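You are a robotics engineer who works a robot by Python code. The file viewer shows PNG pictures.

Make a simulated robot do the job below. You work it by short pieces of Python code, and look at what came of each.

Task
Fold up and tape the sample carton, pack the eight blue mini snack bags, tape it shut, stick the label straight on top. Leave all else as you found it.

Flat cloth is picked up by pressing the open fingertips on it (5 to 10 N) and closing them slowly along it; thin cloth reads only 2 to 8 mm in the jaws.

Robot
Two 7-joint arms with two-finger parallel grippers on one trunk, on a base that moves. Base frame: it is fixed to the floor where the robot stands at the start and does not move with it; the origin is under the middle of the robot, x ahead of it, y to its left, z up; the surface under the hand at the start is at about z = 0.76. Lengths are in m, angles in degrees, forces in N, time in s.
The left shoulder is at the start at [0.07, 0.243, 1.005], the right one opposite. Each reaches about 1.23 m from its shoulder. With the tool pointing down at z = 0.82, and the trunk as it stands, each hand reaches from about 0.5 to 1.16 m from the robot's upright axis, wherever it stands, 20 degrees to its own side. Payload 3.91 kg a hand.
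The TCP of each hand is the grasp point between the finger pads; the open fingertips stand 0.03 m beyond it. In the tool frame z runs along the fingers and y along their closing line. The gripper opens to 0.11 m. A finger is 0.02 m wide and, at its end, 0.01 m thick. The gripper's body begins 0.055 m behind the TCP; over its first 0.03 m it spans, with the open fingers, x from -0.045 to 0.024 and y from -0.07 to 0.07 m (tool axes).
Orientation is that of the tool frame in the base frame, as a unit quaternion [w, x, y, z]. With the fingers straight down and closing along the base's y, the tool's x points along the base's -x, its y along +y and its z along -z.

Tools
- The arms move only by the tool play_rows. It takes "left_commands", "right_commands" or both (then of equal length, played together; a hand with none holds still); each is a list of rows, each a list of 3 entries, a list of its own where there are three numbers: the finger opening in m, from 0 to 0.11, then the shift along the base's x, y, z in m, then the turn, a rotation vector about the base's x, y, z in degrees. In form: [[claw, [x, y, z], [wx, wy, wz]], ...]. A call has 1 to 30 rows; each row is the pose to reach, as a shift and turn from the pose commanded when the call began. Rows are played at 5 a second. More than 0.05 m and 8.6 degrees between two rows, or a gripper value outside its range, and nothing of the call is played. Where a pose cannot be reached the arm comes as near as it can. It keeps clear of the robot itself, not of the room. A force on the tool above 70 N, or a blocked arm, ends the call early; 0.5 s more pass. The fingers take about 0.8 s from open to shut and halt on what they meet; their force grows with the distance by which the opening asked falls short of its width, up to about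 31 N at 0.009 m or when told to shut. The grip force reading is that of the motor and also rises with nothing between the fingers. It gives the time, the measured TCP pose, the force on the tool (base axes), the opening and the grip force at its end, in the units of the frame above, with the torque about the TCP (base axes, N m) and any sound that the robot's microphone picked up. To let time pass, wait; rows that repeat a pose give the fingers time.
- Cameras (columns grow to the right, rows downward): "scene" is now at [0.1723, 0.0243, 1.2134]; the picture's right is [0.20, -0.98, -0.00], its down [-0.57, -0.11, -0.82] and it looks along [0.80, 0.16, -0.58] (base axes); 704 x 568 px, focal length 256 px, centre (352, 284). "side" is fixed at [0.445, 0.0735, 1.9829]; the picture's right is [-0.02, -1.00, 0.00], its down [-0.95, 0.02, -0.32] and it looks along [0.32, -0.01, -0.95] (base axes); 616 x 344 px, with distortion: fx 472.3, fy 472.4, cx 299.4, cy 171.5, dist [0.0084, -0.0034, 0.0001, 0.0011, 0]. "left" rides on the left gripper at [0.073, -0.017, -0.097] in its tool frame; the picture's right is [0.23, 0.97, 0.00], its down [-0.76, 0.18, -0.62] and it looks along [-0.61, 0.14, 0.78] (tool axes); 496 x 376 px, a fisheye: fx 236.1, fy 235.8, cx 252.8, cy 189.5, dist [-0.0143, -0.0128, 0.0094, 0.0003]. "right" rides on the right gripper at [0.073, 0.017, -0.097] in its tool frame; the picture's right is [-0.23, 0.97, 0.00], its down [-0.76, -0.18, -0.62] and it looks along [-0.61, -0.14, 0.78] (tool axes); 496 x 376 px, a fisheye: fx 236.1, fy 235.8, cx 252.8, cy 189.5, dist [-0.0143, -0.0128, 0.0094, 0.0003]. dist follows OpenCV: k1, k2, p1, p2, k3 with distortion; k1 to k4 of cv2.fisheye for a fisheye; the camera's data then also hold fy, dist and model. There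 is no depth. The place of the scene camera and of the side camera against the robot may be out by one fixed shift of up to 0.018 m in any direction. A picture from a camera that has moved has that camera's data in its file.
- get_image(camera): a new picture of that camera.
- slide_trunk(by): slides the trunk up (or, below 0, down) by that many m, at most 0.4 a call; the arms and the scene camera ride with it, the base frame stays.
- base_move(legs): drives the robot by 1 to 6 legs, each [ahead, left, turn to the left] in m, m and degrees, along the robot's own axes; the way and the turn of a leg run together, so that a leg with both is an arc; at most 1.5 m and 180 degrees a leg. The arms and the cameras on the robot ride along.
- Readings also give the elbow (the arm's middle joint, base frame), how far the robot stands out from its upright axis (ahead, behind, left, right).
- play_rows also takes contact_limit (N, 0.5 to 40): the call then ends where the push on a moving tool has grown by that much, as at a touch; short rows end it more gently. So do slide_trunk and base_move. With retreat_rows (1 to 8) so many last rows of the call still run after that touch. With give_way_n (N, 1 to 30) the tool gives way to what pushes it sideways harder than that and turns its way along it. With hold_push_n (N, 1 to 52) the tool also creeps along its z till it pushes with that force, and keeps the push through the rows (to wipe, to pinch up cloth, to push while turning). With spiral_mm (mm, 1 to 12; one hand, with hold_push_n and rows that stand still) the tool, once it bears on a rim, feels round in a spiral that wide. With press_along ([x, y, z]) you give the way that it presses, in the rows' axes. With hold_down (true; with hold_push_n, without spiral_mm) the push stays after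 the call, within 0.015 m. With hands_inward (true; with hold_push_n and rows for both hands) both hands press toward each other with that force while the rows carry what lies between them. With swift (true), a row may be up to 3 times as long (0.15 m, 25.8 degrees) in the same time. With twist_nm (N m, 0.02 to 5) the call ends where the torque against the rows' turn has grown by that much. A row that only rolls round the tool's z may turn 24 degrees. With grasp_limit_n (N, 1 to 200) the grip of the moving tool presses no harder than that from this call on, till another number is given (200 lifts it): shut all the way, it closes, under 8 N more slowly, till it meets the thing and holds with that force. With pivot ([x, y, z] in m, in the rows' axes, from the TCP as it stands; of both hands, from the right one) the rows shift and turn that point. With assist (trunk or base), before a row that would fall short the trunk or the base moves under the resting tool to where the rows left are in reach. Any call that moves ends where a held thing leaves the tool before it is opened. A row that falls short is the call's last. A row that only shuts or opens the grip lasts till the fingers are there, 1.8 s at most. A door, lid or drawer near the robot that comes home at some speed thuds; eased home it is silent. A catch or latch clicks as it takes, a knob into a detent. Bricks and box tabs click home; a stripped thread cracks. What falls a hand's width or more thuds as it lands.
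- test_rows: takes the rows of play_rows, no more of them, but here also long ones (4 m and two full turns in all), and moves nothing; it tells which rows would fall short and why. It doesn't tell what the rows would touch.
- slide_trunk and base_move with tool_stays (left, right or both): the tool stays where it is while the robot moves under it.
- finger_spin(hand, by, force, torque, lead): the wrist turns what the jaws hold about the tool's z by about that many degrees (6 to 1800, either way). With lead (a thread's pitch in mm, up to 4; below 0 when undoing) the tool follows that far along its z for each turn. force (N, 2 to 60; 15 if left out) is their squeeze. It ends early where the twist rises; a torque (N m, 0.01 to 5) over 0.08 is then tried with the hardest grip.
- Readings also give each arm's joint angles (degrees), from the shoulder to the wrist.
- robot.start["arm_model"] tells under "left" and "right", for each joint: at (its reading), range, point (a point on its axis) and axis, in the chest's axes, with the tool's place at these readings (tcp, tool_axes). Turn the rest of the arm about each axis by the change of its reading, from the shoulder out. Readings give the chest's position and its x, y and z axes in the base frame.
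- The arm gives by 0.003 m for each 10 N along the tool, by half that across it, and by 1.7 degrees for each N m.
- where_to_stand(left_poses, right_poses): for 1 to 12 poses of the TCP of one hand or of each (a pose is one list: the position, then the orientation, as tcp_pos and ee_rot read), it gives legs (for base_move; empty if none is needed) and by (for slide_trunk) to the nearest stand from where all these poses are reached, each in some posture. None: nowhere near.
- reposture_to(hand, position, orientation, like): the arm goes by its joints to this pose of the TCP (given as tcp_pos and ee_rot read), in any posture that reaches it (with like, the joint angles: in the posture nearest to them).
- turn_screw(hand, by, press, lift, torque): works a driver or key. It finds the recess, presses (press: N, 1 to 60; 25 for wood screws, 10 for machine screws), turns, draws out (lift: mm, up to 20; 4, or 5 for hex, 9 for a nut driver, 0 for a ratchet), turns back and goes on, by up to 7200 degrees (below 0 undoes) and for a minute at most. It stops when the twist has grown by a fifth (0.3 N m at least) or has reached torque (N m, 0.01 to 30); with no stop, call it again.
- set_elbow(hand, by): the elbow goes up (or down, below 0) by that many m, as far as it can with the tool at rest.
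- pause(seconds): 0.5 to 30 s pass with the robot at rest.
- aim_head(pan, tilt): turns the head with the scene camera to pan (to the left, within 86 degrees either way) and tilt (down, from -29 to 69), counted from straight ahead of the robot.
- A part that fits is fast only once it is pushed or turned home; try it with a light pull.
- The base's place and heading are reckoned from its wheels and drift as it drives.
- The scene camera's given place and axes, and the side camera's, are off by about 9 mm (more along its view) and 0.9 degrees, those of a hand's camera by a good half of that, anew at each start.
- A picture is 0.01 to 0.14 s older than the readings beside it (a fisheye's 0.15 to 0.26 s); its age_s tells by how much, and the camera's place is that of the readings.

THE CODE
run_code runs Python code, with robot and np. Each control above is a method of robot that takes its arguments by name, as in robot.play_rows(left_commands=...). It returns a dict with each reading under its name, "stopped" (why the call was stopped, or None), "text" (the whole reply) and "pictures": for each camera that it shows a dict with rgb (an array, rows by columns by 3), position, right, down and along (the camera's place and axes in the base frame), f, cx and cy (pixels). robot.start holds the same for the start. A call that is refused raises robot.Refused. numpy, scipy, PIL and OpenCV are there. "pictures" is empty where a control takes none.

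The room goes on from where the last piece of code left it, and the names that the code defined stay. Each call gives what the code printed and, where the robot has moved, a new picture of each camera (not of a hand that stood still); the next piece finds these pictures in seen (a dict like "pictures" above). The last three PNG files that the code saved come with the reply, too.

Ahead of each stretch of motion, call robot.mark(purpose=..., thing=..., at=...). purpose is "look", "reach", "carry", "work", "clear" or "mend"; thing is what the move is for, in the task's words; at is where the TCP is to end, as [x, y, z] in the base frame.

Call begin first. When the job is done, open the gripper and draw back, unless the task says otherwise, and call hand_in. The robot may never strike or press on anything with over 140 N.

Request:
begin()

```text
The code runs in /workdir/runs/start0.
t: 0.0
left_tcp_pos: [0.7281, 0.5167, 0.9723]
left_ee_rot: [-0.001, 0.0, 1.0, 0.001]
left_wrist_force: [0.1, 0.9, 0.2]
left_wrist_torque: [-0.01, 0.0, 0.02]
left_finger_gap: 0.11
left_gripper_force: 0.0
left_joint angles: [73.5, 65.5, -50.1, 100.5, 87.2, -115.2, 31.9]
left_elbow: [0.3176, 0.7237, 0.9555]
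right_tcp_pos: [0.7102, -0.2067, 1.0008]
right_ee_rot: [-0.001, 0.0, 1.0, 0.0]
right_wrist_force: [-0.3, 0.1, 0.0]
right_wrist_torque: [0.01, 0.0, -0.05]
right_finger_gap: 0.1102
right_gripper_force: 0.1
right_joint angles: [83.8, 44.6, -60.1, 109.9, -85.8, 115.3, -115.0]
right_elbow: [0.4766, -0.599, 0.979]
trunk travel left (down, up): [-0.45, 0.49]
robot x, y, heading: [-0.0017, -0.0019, 0.0]
stands out: [0.795, 0.27, 0.817, 0.693]
chest position: [0.0094, 0.0012, 1.0036]
chest axes: [[1.0, 0.0, -0.0091], [0.0, 1.0, -0.0016], [0.0091, 0.0016, 1.0]]
head pan, tilt: [11.3, 34.7]
at 0 s; pictures: scene, right, left, side
```

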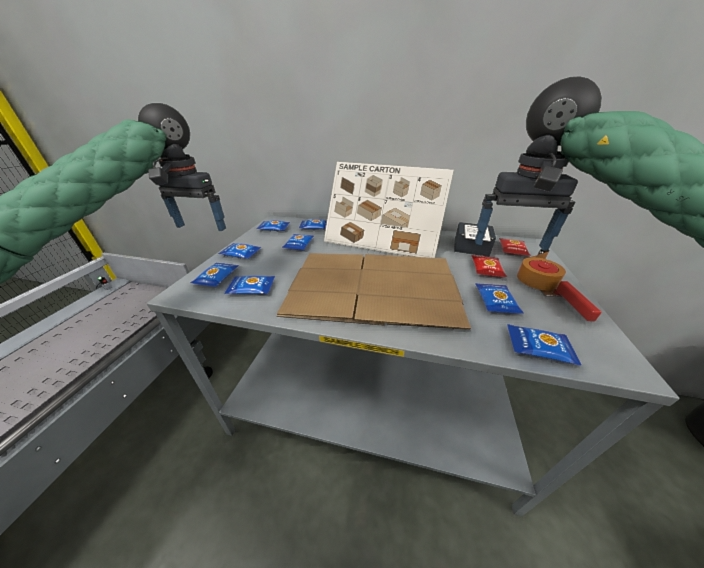

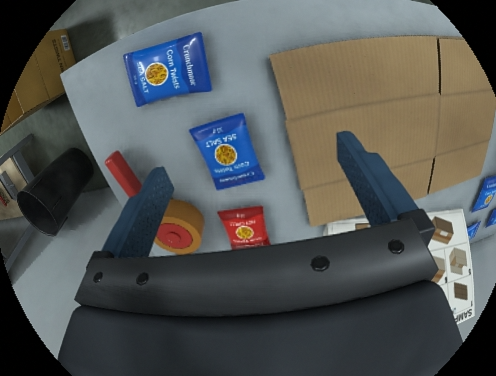

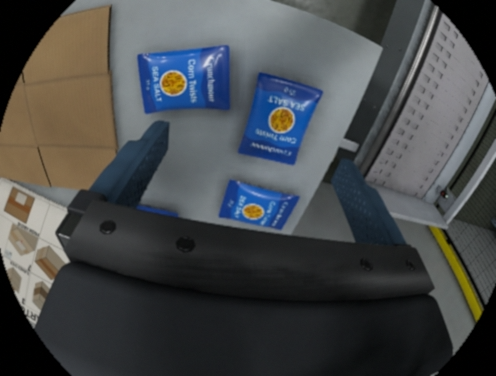

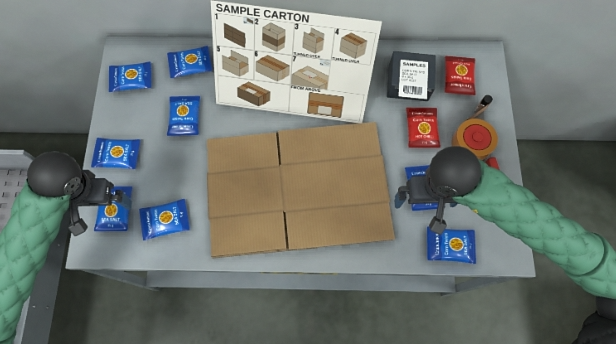

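```python
from PIL import Image
import cv2, time
print(robot.start.keys())
P=robot.start['pictures']
for k,v in P.items():
    print(k,{a:(b if a!='rgb' else b.shape) for a,b in v.items()})
def crop(img,x0,y0,x1,y1,s,name):
    im=Image.fromarray(img[y0:y1,x0:x1]).resize((int((x1-x0)*s),int((y1-y0)*s)),Image.LANCZOS); im.save(name)
crop(P['side']['rgb'],200,0,390,130,7,'a.png')
crop(P['scene']['rgb'],315,150,465,265,8,'b.png')
crop(P['side']['rgb'],370,30,540,280,5,'c.png')
print(robot.start['arm_model'])
```

```text
dict_keys(['stopped', 'text', 't', 'left_tcp_pos', 'left_ee_rot', 'left_wrist_force', 'left_wrist_torque', 'left_finger_gap', 'left_gripper_force', 'left_joint angles', 'left_elbow', 'right_tcp_pos', 'right_ee_rot', 'right_wrist_force', 'right_wrist_torque', 'right_finger_gap', 'right_gripper_force', 'right_joint angles', 'right_elbow', 'trunk travel left (down, up)', 'robot x, y, heading', 'stands out', 'chest position', 'chest axes', 'head pan, tilt', 'pictures', 'arm_model'])
scene {'position': array([0.1723, 0.0243, 1.2134]), 'right': array([ 1.962e-01, -9.806e-01, -2.000e-04]), 'down': array([-0.5657, -0.1131, -0.8168]), 'along': array([ 0.8009,  0.1604, -0.5769]), 'f': 256.0, 'cx': 352.0, 'cy': 284.0, 'age_s': 0.017, 'rgb': (568, 704, 3)}
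right {'position': array([ 0.6369, -0.1882,  1.0959]), 'right': array([ 2.269e-01,  9.739e-01, -4.000e-04]), 'down': array([ 0.7624, -0.1774,  0.6223]), 'along': array([ 0.6061, -0.1414, -0.7827]), 'f': 236.1, 'cx': 252.8, 'cy': 189.5, 'fy': 235.8, 'dist': array([-0.0143, -0.0128,  0.0094,  0.0003]), 'model': 'fisheye', 'age_s': 0.227, 'rgb': (376, 496, 3)}
left {'position': array([0.6558, 0.4992, 1.0699]), 'right': array([-2.284e-01,  9.736e-01, -6.000e-04]), 'down': array([0.7621, 0.1791, 0.6222]), 'along': array([ 0.6058,  0.1417, -0.7829]), 'f': 236.1, 'cx': 252.8, 'cy': 189.5, 'fy': 235.8, 'dist': array([-0.0143, -0.0128,  0.0094,  0.0003]), 'model': 'fisheye', 'age_s': 0.209, 'rgb': (376, 496, 3)}
side {'position': array([0.445 , 0.0735, 1.9829]), 'right': array([-0.0242, -0.9997,  0.    ]), 'down': array([-0.9456,  0.0229, -0.3246]), 'along': array([ 0.3245, -0.0079, -0.9458]), 'f': 472.3, 'cx': 299.4, 'cy': 171.5, 'fy': 472.4, 'dist': array([ 0.0084, -0.0034,  0.0001,  0.0011,  0.    ]), 'model': 'radial', 'age_s': 0.043, 'rgb': (344, 616, 3)}
{'left': {'at': [73.49, 65.53, -50.05, 100.54, 87.19, -115.24, 31.94], 'range': [[-66.0, 170.0], [-23.0, 147.0], [-147.0, 147.0], [2.0, 144.0], [-164.0, 164.0], [-115.0, 115.0], [-172.0, 172.0]], 'point': [[0.0608, 0.1542, 0.0016], [0.0608, 0.2408, 0.0017], [0.1254, 0.3885, -0.0166], [0.3076, 0.7214, -0.0434], [0.4494, 0.6759, 0.0253], [0.7076, 0.5131, 0.174], [0.7085, 0.5133, 0.119]], 'axis': [[0.0, -1.0, -0.0016], [0.2754, -0.0016, 0.9613], [-0.3982, -0.9104, 0.1126], [0.3507, -0.2645, -0.8984], [-0.7605, 0.4794, -0.438], [-0.5286, -0.8488, -0.0111], [-0.0168, -0.0026, 0.9999]], 'slides': [False, False, False, False, False, False, False], 'tcp': [0.7108, 0.5136, -0.016], 'tool_axes': [[-0.9999, -0.0003, -0.0168], [-0.0003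, 1.0, 0.0026], [0.0168, 0.0026, -0.9999]]}, 'right': {'at': [83.81, 44.62, -60.09, 109.87, -85.76, 115.29, -115.05], 'range': [[-66.0, 170.0], [-23.0, 147.0], [-147.0, 147.0], [2.0, 144.0], [-164.0, 164.0], [-115.0, 115.0], [-172.0, 172.0]], 'point': [[0.0609, -0.1575, 0.001], [0.0609, -0.2442, 0.0009], [0.1758, -0.3581, -0.0107], [0.4682, -0.6011, -0.0215], [0.5612, -0.4871, 0.051], [0.6886, -0.2093, 0.1988], [0.6896, -0.2092, 0.1438]], 'axis': [[0.0, -1.0, -0.0016], [-0.0988, 0.0016, -0.9951], [0.7083, -0.7023, -0.0715], [-0.2629, -0.3564, 0.8966], [0.3754, 0.8183, 0.4353], [-0.9058, 0.4234, -0.0148], [0.0172, 0.002, -0.9998]], 'slides': [False, False, False, False, False, False, False], 'tcp': [0.6919, -0.209, 0.0088], 'tool_axes': [[-0.9999, 0.0, -0.0172], [0.0, 1.0, 0.002], [0.0172, 0.002, -0.9998]]}}
at 0 s; pictures: a.png, b.png, c.png
```

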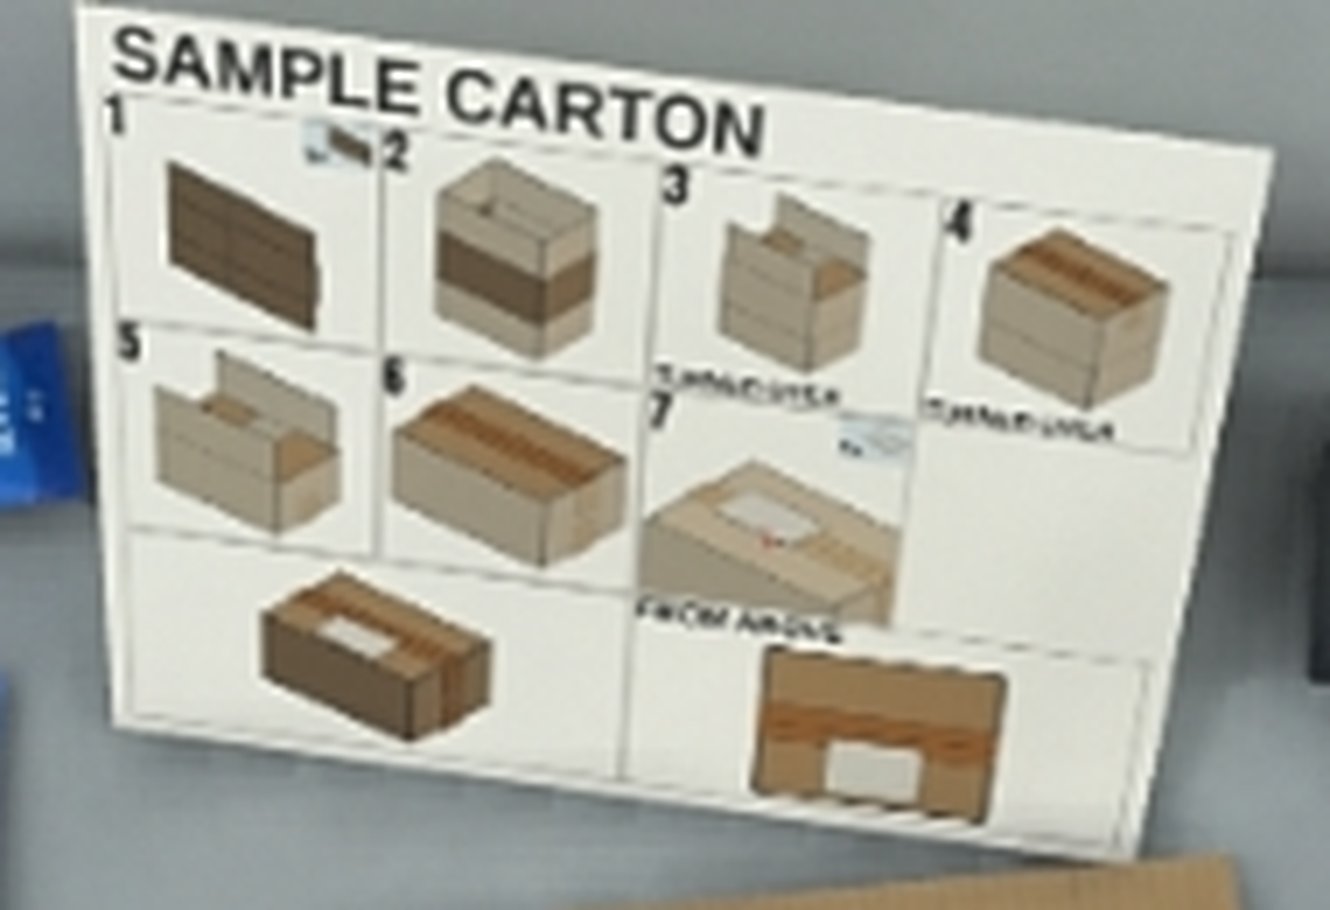

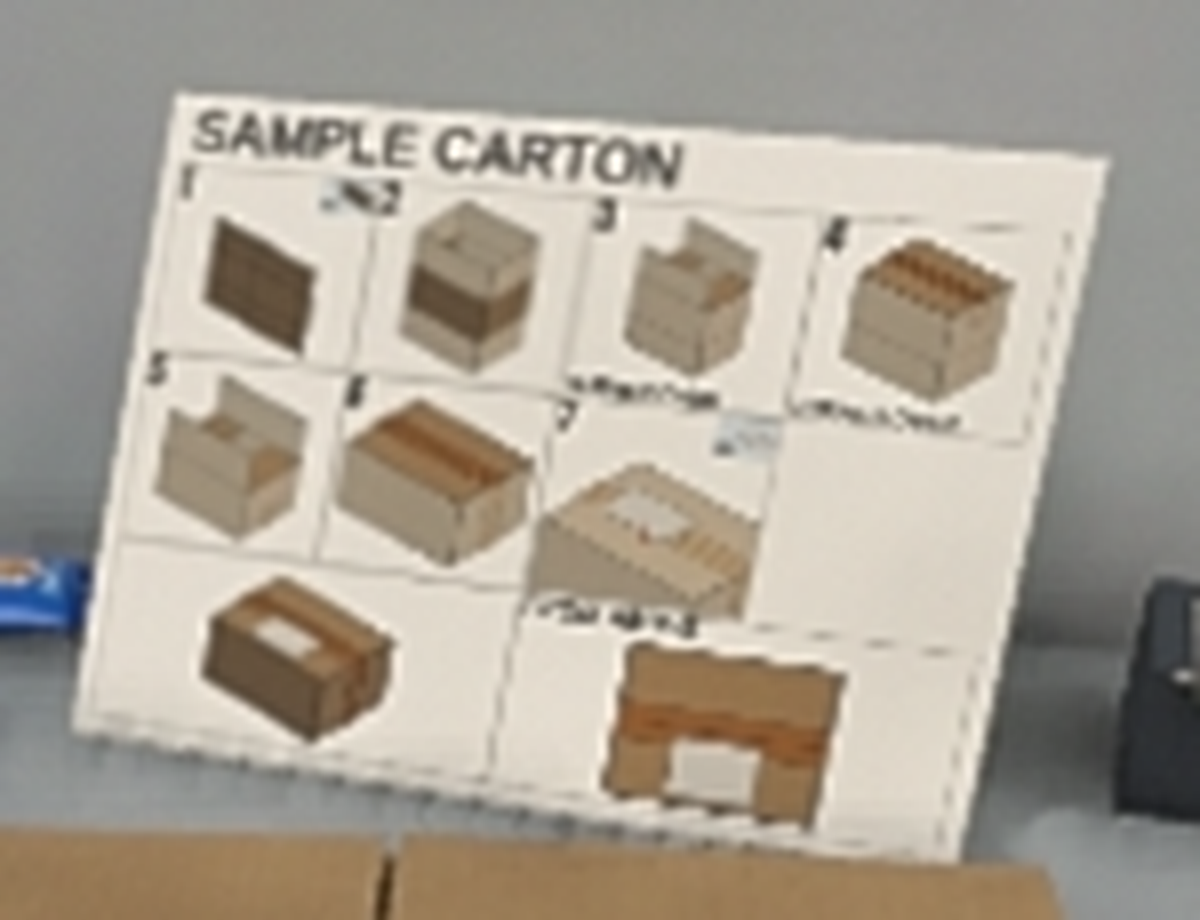

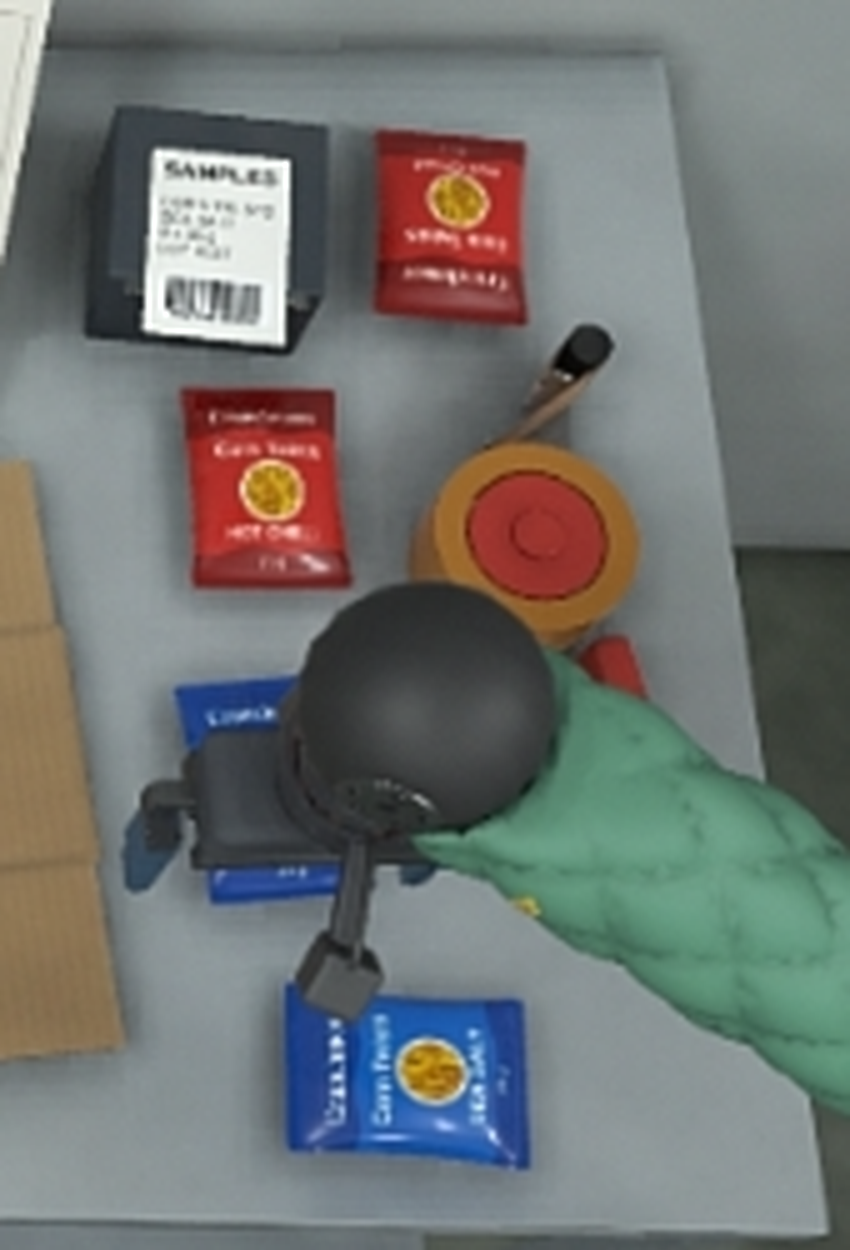

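```python
from scipy.spatial.transform import Rotation as Rot
from scipy.optimize import least_squares
np.set_printoptions(precision=4,suppress=True,linewidth=160)
def camR(c): 
    R=np.array([c['right'],c['down'],c['along']],float)
    u,s,vt=np.linalg.svd(R); return u@vt
def Kof(c): return np.array([[c['f'],0,c['cx']],[0,c.get('fy',c['f']),c['cy']],[0,0,1.]])
def ray(c,uv):
    uv=np.array(uv,float).reshape(-1,1,2)
    m=c.get('model')
    if m=='fisheye':
        K=Kof(c); d=c['dist']
        x=(uv[:,0,0]-K[0,2])/K[0,0]; y=(uv[:,0,1]-K[1,2])/K[1,1]
        td=np.hypot(x,y); t=td.copy()
        for _ in range(20):
            t=t-(t*(1+d[0]*t**2+d[1]*t**4+d[2]*t**6+d[3]*t**8)-td)/(1+3*d[0]*t**2+5*d[1]*t**4+7*d[2]*t**6+9*d[3]*t**8)
        s=np.sin(t)/np.maximum(td,1e-9)
        v=np.c_[x*s,y*s,np.cos(t)]
    else:
        n=cv2.undistortPoints(uv,Kof(c),np.array(c['dist']) if m=='radial' else None).reshape(-1,2)
        v=np.c_[n,np.ones(len(n))]
    v=v/np.linalg.norm(v,axis=1)[:,None]
    return v@camR(c)
def proj(c,X):
    X=np.array(X,float).reshape(-1,3)
    v=(X-c['position'])@camR(c).T
    m=c.get('model');K=Kof(c)
    if m=='fisheye':
        d=c['dist']; r=np.hypot(v[:,0],v[:,1]); t=np.arctan2(r,v[:,2])
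        td=t*(1+d[0]*t**2+d[1]*t**4+d[2]*t**6+d[3]*t**8)
        return np.c_[K[0,2]+K[0,0]*td*v[:,0]/np.maximum(r,1e-9),K[1,2]+K[1,1]*td*v[:,1]/np.maximum(r,1e-9)]
    return cv2.projectPoints(v,np.zeros(3),np.zeros(3),K,np.array(c['dist']) if m=='radial' else None)[0].reshape(-1,2)
def onz(c,uv,z):
    r=ray(c,uv); t=(z-c['position'][2])/r[:,2]
    return c['position']+r*t[:,None]
def tri(obs):
    A=np.zeros((3,3));b=np.zeros(3)
    for c,uv in obs:
        r=ray(c,uv)[0];M=np.eye(3)-np.outer(r,r);A+=M;b+=M@c['position']
    X=np.linalg.solve(A,b)
    return X,[float(np.round(np.linalg.norm(proj(c,X)[0]-uv),1)) for c,uv in obs]
def grab(cam,n=1):
    ims=[]
    for i in range(n):
        r=robot.get_image(camera=cam); c=r['pictures'][cam]; ims.append(c['rgb'].astype(float))
    c=dict(c); c['rgb']=np.clip(np.mean(ims,0)+.5,0,255).astype(np.uint8); 
    if n>1: print(cam,'noise',np.std(ims,0).mean())
    return c
from PIL import ImageDraw
def zoom(c,x0,y0,x1,y1,s,name,pts=None,grid=10,gam=1.0,lines=None):
    img=c['rgb'] if isinstance(c,dict) else c
    x0=max(0,x0);y0=max(0,y0);x1=min(x1,img.shape[1]);y1=min(y1,img.shape[0])
    a=img[y0:y1,x0:x1]
    if gam!=1: a=(255*(a/255.)**gam).astype(np.uint8)
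    im=Image.fromarray(a).resize((int((x1-x0)*s),int((y1-y0)*s)),Image.BICUBIC)
    d=ImageDraw.Draw(im)
    T=lambda u,v:((u-x0+.5)*s,(v-y0+.5)*s)
    if grid:
        for u in range((x0//grid+1)*grid,x1,grid):
            X=T(u,0)[0]; d.line([(X,0),(X,6)],fill=(255,255,0)); d.text((X-8,7),str(u),fill=(255,255,0))
        for v in range((y0//grid+1)*grid,y1,grid):
            Y=T(0,v)[1]; d.line([(0,Y),(6,Y)],fill=(255,255,0)); d.text((8,Y-5),str(v),fill=(255,255,0))
    if pts is not None:
        for i,(u,v) in enumerate(pts):
            X,Y=T(u,v); d.ellipse([X-3,Y-3,X+3,Y+3],outline=(0,255,0)); d.text((X+4,Y+2),str(i),fill=(0,255,0))
    if lines is not None:
        for L in lines:
            d.line([T(u,v) for u,v in L],fill=(0,255,0),width=1)
    im.save(name)
S0={k:grab(k,4) for k in ['scene','side','left','right']}
zoom(S0['scene'],440,200,620,330,7,'a.png')
zoom(S0['right'],80,130,290,270,6,'b.png')
zoom(S0['side'],195,110,410,270,6,'c.png')
```

```text
scene noise 0.60698581527611
side noise 0.6169280395123173
left noise 3.9348525402348504
right noise 2.592724462300652
at 0 s; pictures: a.png, b.png, c.png
```

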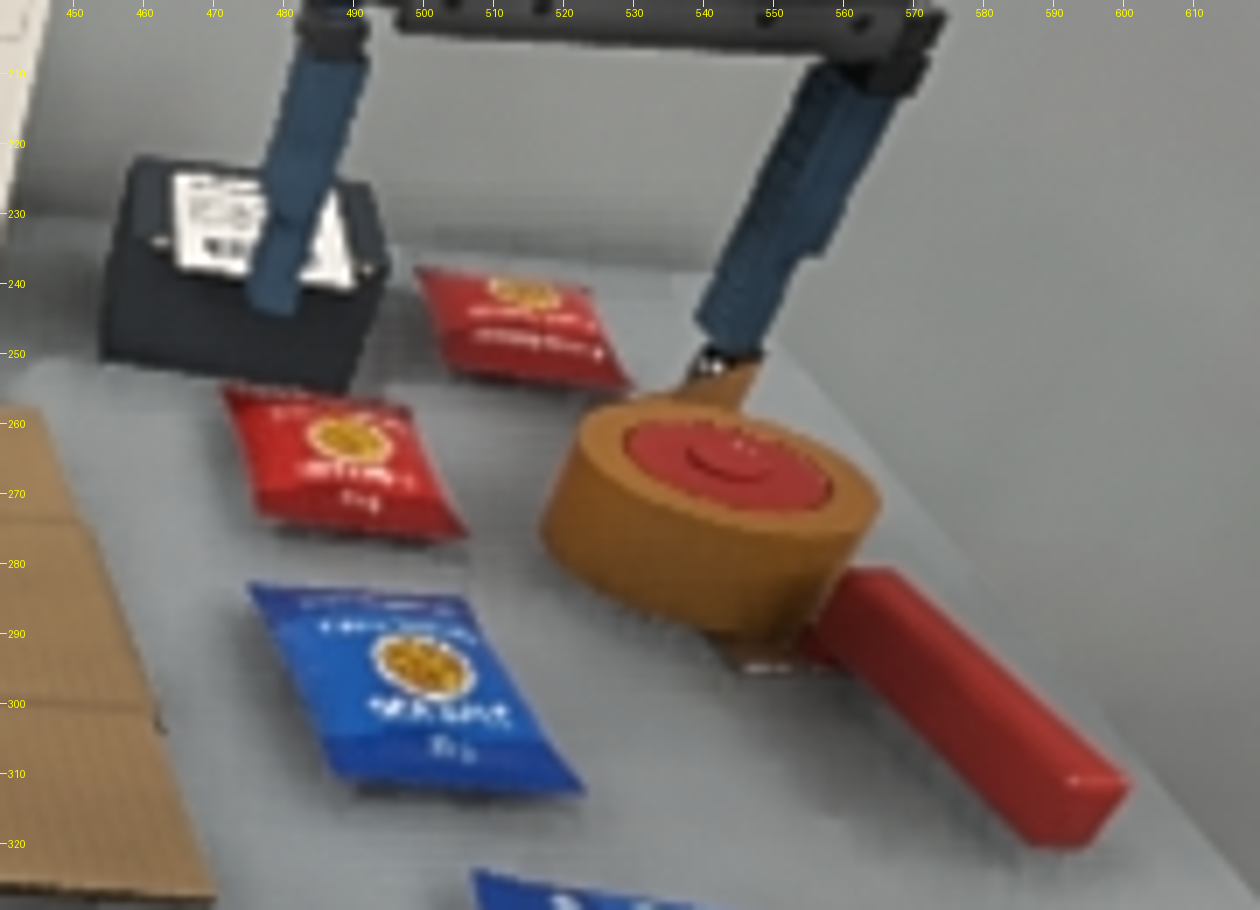

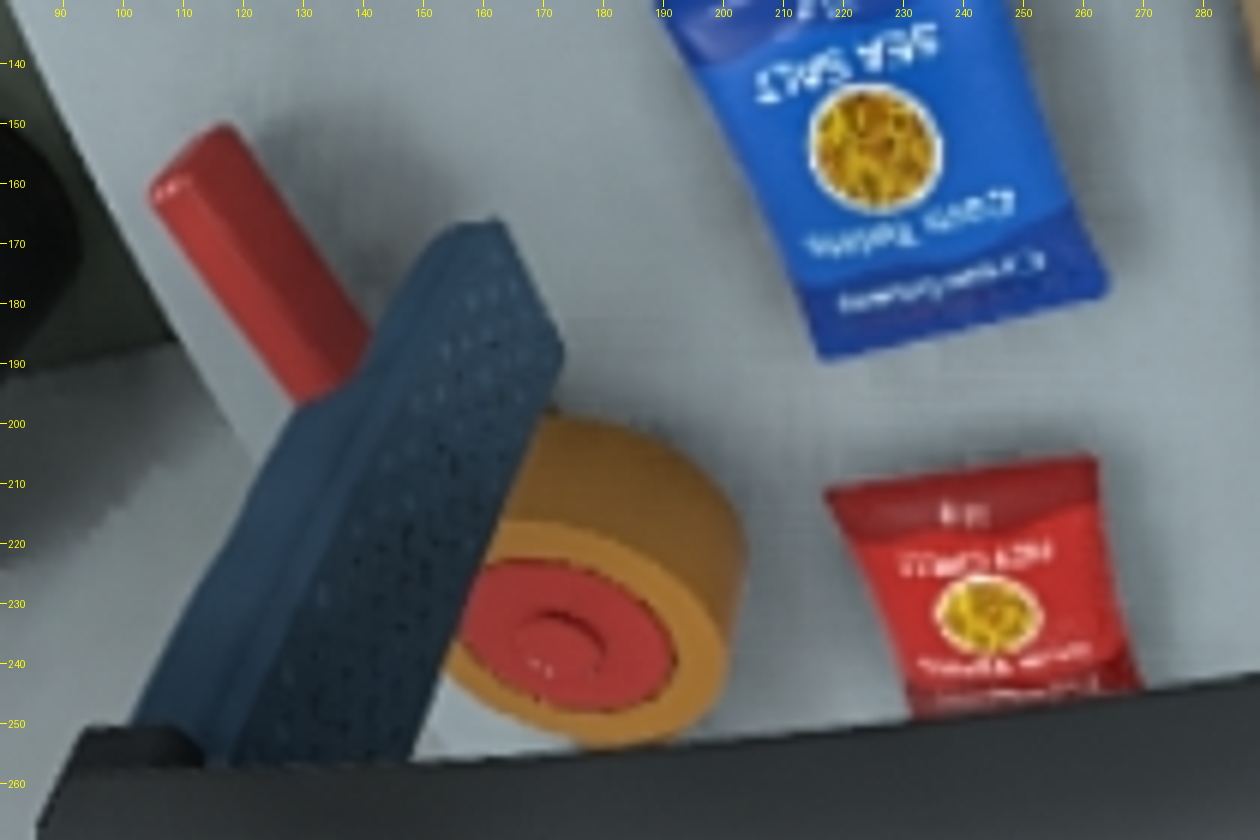

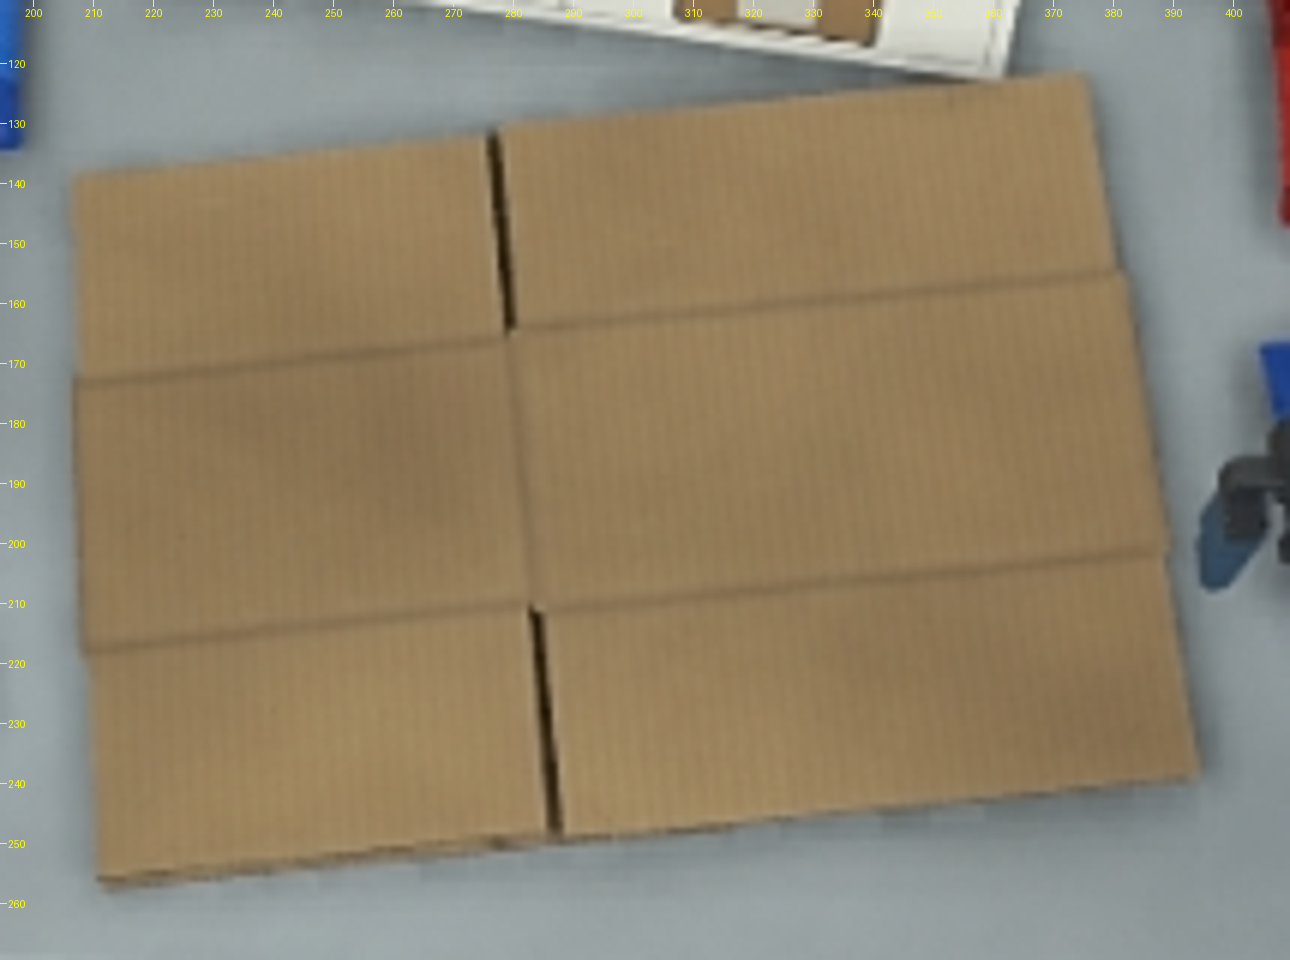

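```python
zoom(S0['scene'],265,240,485,340,6,'a.png')
zoom(S0['right'],260,20,496,240,5,'b.png')
zoom(S0['left'],0,0,160,220,5,'c.png')
pts=[(206.5,138.5),(276.5,131),(375,121.5),(206.5,172.5),(279.5,165.5),(382,154.5),(208,218.5),(283.5,210.5),(389,201),(210.5,255.5),(287,249),(394.5,238.5)]
X=onz(S0['side'],pts,0.77);print(X)
```

```text
[[ 0.9644  0.3195  0.77  ]
 [ 0.9824  0.1246  0.77  ]
 [ 1.0047 -0.1529  0.77  ]
 [ 0.8644  0.3155  0.77  ]
 [ 0.8797  0.1172  0.77  ]
 [ 0.905  -0.1646  0.77  ]
 [ 0.7365  0.3065  0.77  ]
 [ 0.7533  0.108   0.77  ]
 [ 0.7726 -0.1725  0.77  ]
 [ 0.6395  0.2964  0.77  ]
 [ 0.6514  0.1004  0.77  ]
 [ 0.672  -0.178   0.77  ]]
at 0 s; pictures: a.png, b.png, c.png
```

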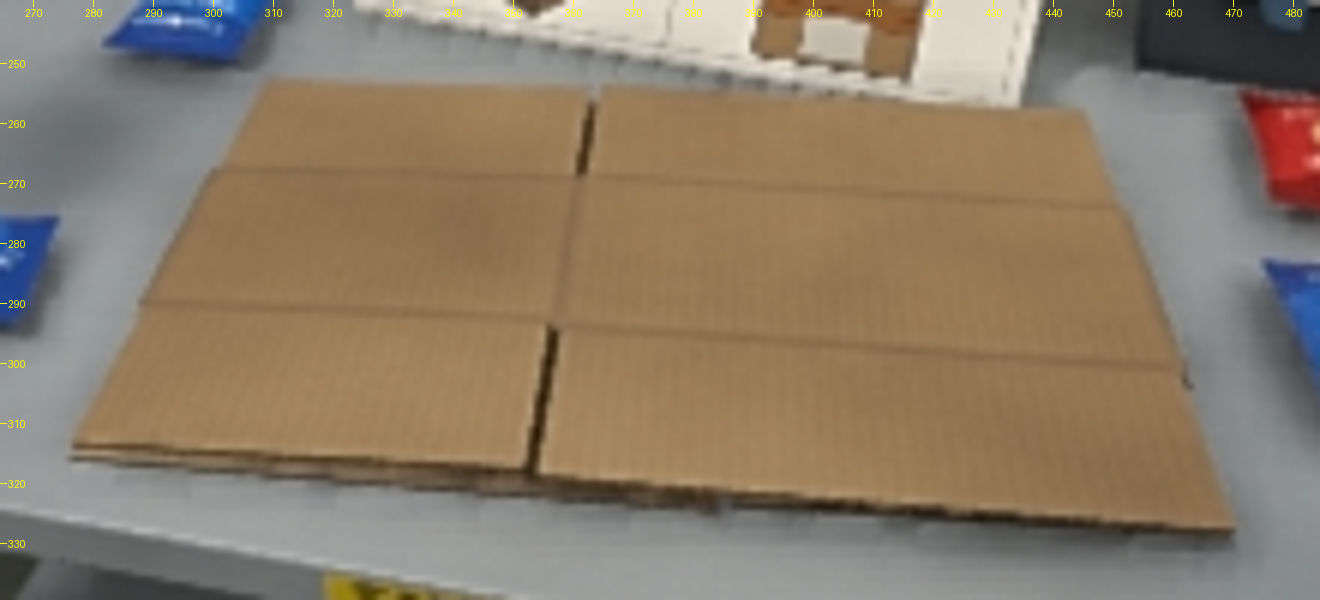

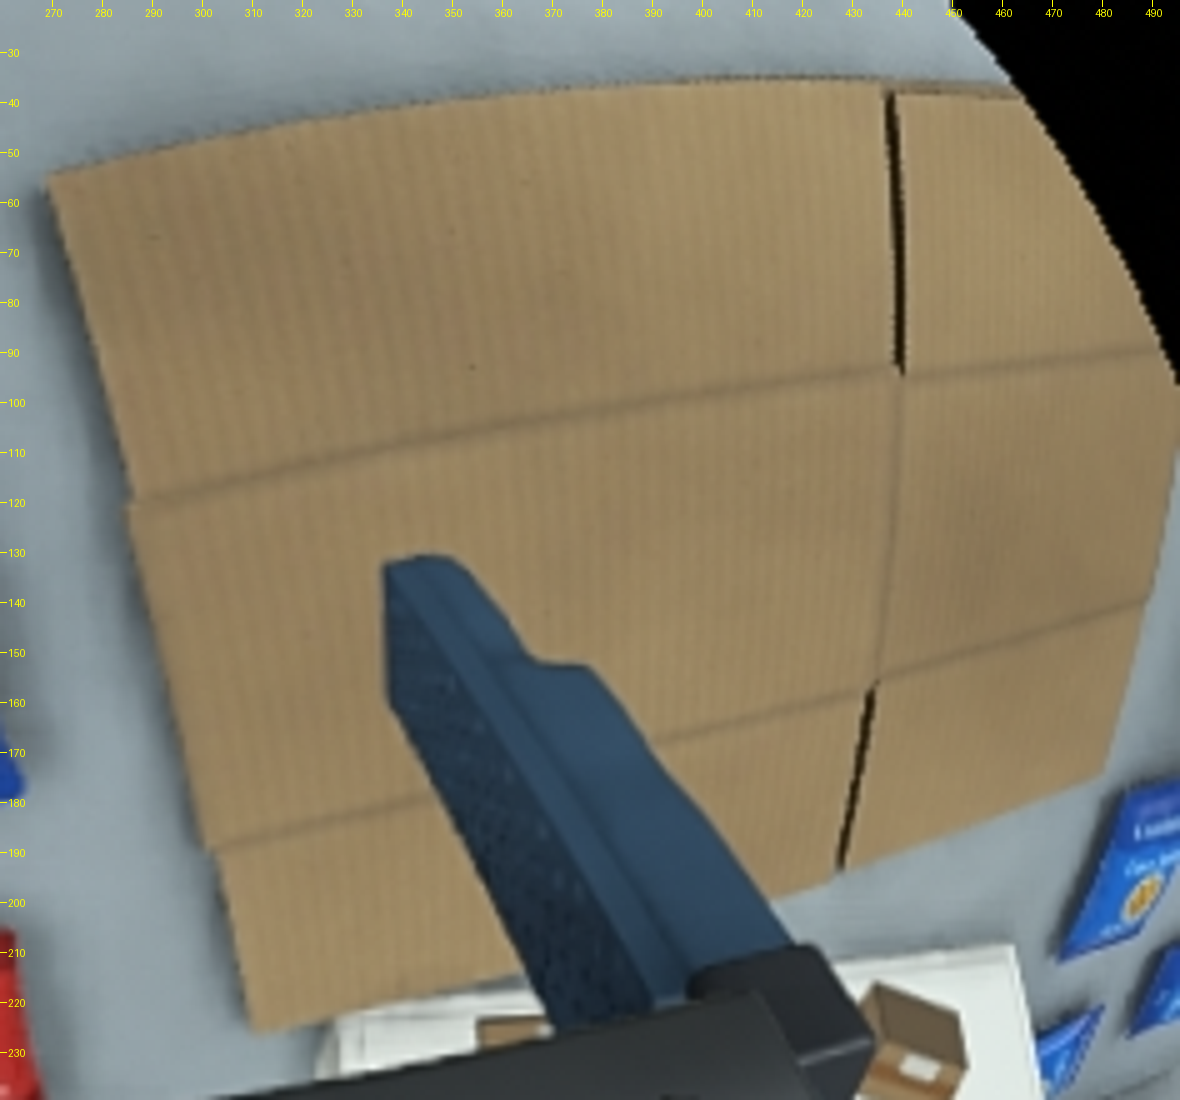

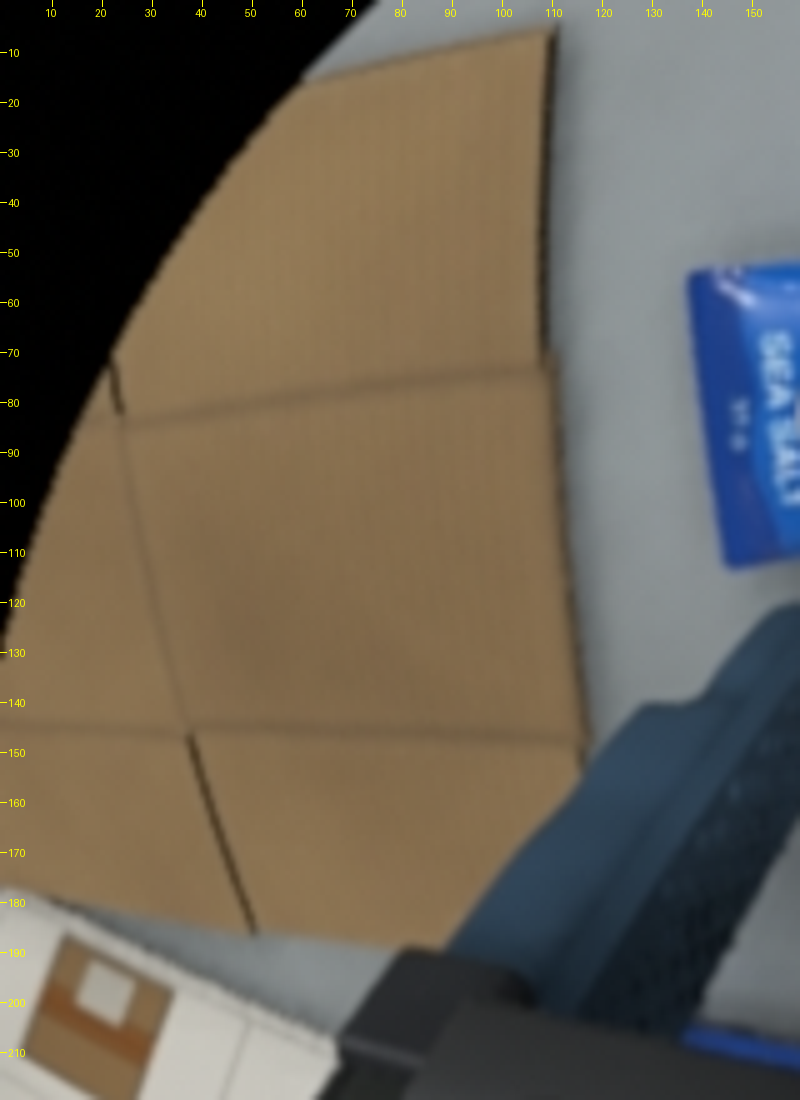

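```python
def Rq(q): return Rot.from_quat([q[1],q[2],q[3],q[0]]).as_matrix()
def qR(R):
    q=Rot.from_matrix(R).as_quat(); return [float(q[3]),float(q[0]),float(q[1]),float(q[2])]
st=robot.start
def tips(st,h):
    p=np.array(st[h+'_tcp_pos']);R=Rq(st[h+'_ee_rot']);g=st[h+'_finger_gap']/2
    return np.array([p+R@np.array([sx*0.01,sy*(g+t),0.03]) for sy in(-1,1) for sx,t in((-1,0),(1,0),(1,.01),(-1,.01))])
T=np.r_[tips(st,'left'),tips(st,'right')]
zoom(S0['scene'],130,90,330,320,5,'a.png',pts=proj(S0['scene'],T))
zoom(S0['scene'],460,60,620,270,5,'b.png',pts=proj(S0['scene'],T))
zoom(S0['side'],0,20,220,290,5,'c.png',pts=proj(S0['side'],T))
```

```text
at 0 s; pictures: a.png, b.png, c.png
```

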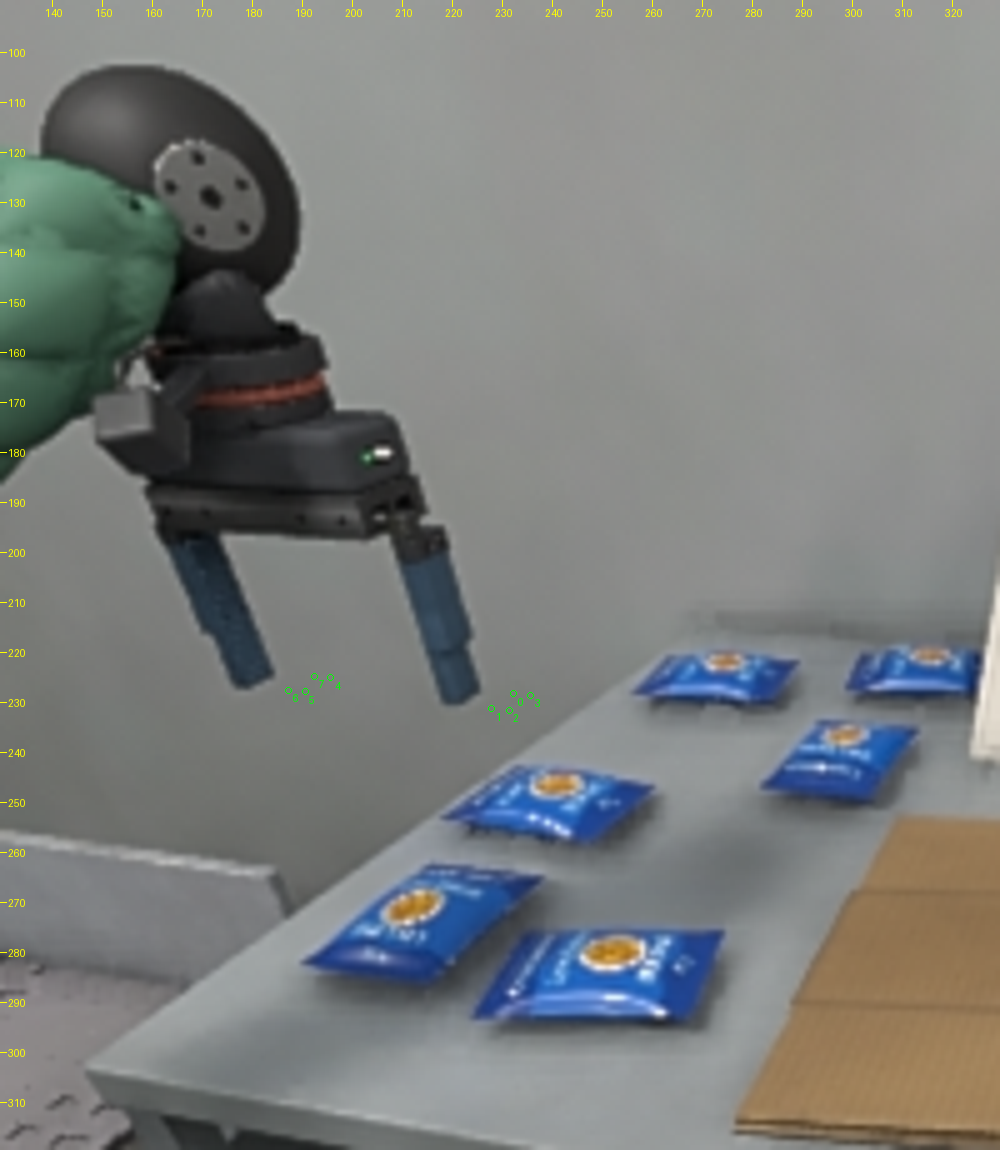

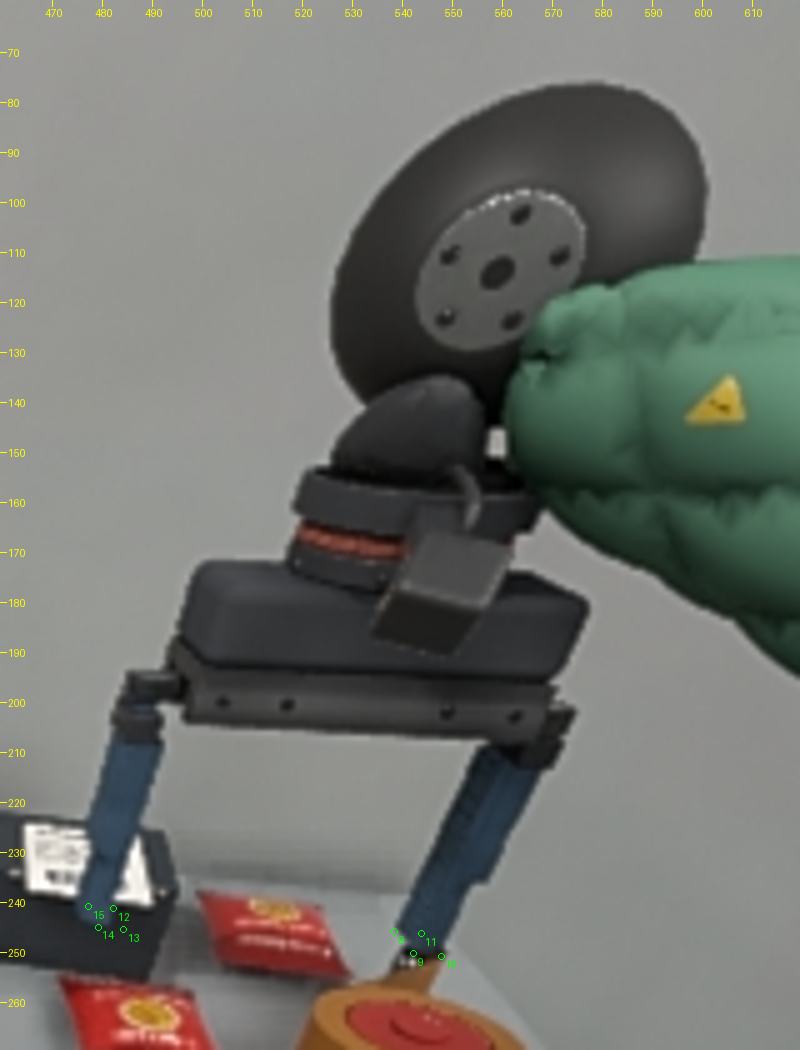

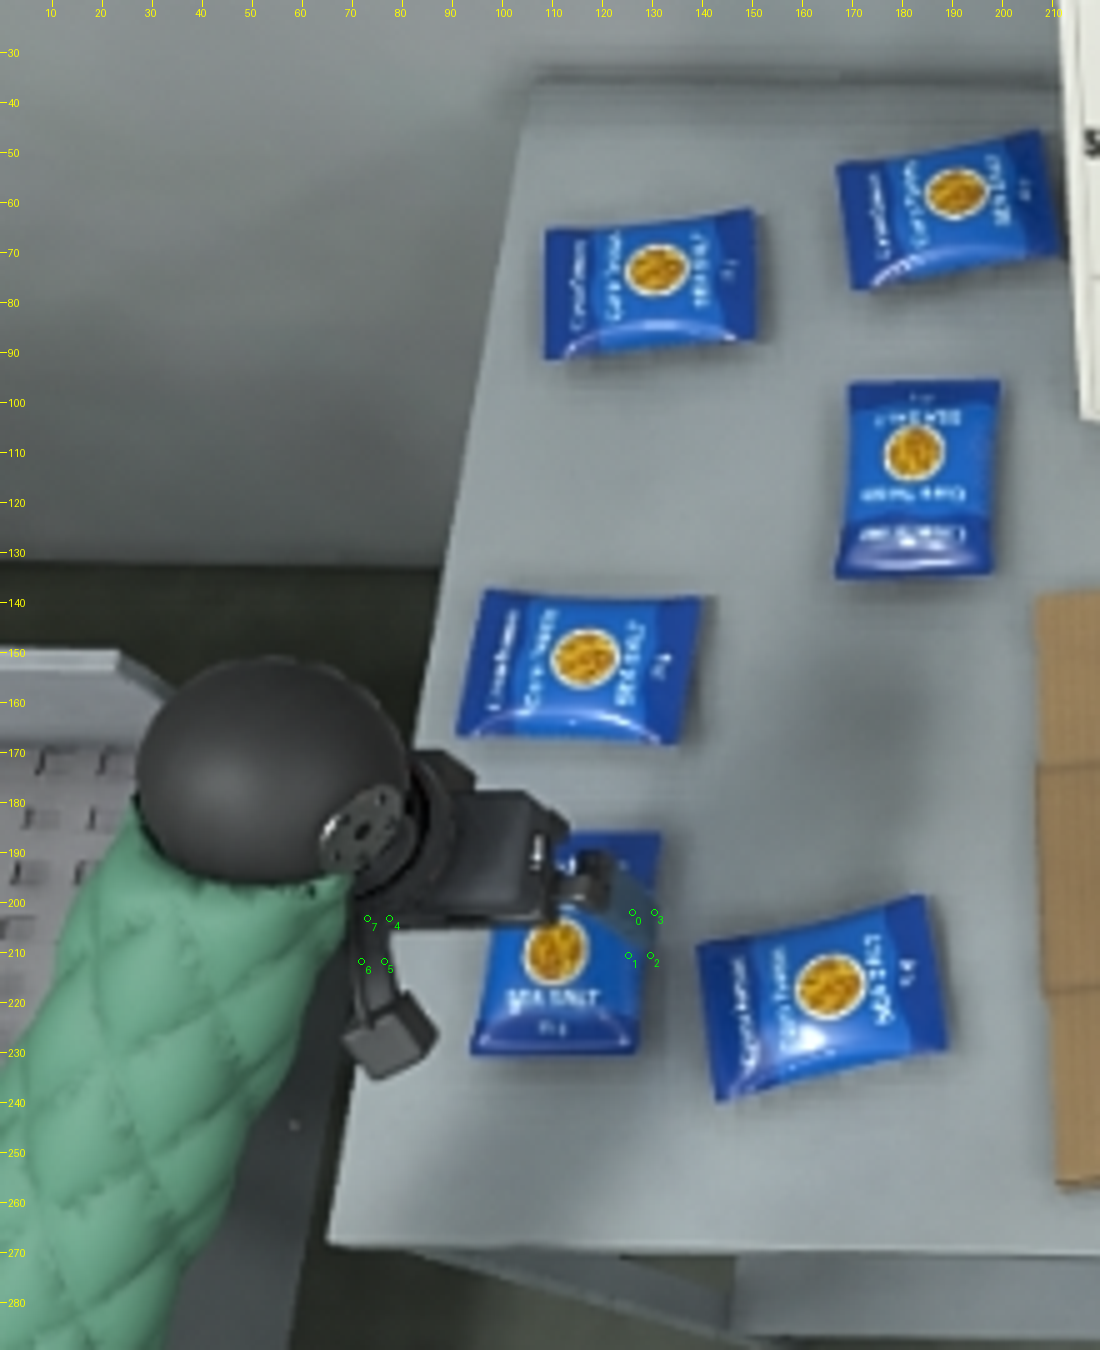

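```python
def logos(c,minA=12):
    hsv=cv2.cvtColor(c['rgb'],cv2.COLOR_RGB2HSV)
    m=((hsv[...,0]>14)&(hsv[...,0]<32)&(hsv[...,1]>150)&(hsv[...,2]>90)).astype(np.uint8)
    m=cv2.morphologyEx(m,cv2.MORPH_CLOSE,np.ones((3,3)))
    n,l,s,ce=cv2.connectedComponentsWithStats(m)
    return [(np.round(ce[i],1).tolist(),int(s[i,4])) for i in range(1,n) if s[i,4]>=minA]
for k in S0: print(k,logos(S0[k]))
zoom(S0['right'],70,110,450,280,3.5,'a.png',pts=proj(S0['right'],tips(st,'right')))
zoom(S0['left'],70,100,450,280,3.5,'b.png',pts=proj(S0['left'],tips(st,'left')))
zoom(S0['side'],380,150,545,290,7,'c.png',pts=proj(S0['side'],tips(st,'right')))
```

```text
scene [([20.2, 135.4], 1250), ([603.2, 140.8], 30), ([86.7, 238.1], 490), ([537.5, 276.6], 516), ([489.6, 262.1], 32), ([109.3, 271.5], 61), ([212.2, 270.9], 17), ([252.3, 280.0], 21), ([500.2, 294.7], 39), ([547.9, 338.9], 78), ([344.6, 342.7], 157), ([387.9, 350.5], 123)]
side [([190.8, 58.0], 52), ([273.9, 63.7], 17), ([461.2, 69.7], 66), ([130.9, 73.4], 52), ([312.5, 103.0], 13), ([336.0, 106.0], 23), ([182.2, 110.2], 56), ([476.9, 136.7], 424), ([424.1, 127.7], 79), ([116.4, 151.0], 67), ([110.6, 209.5], 77), ([165.5, 216.8], 78), ([455.8, 243.6], 84)]
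left [([172.8, 82.8], 347), ([281.3, 119.7], 337), ([252.6, 211.3], 143), ([458.4, 272.8], 905)]
right [([32.6, 81.2], 1391), ([156.6, 73.8], 265), ([225.2, 154.2], 244), ([183.9, 222.8], 1002), ([244.2, 232.5], 114)]
at 0 s; pictures: a.png, b.png, c.png
```

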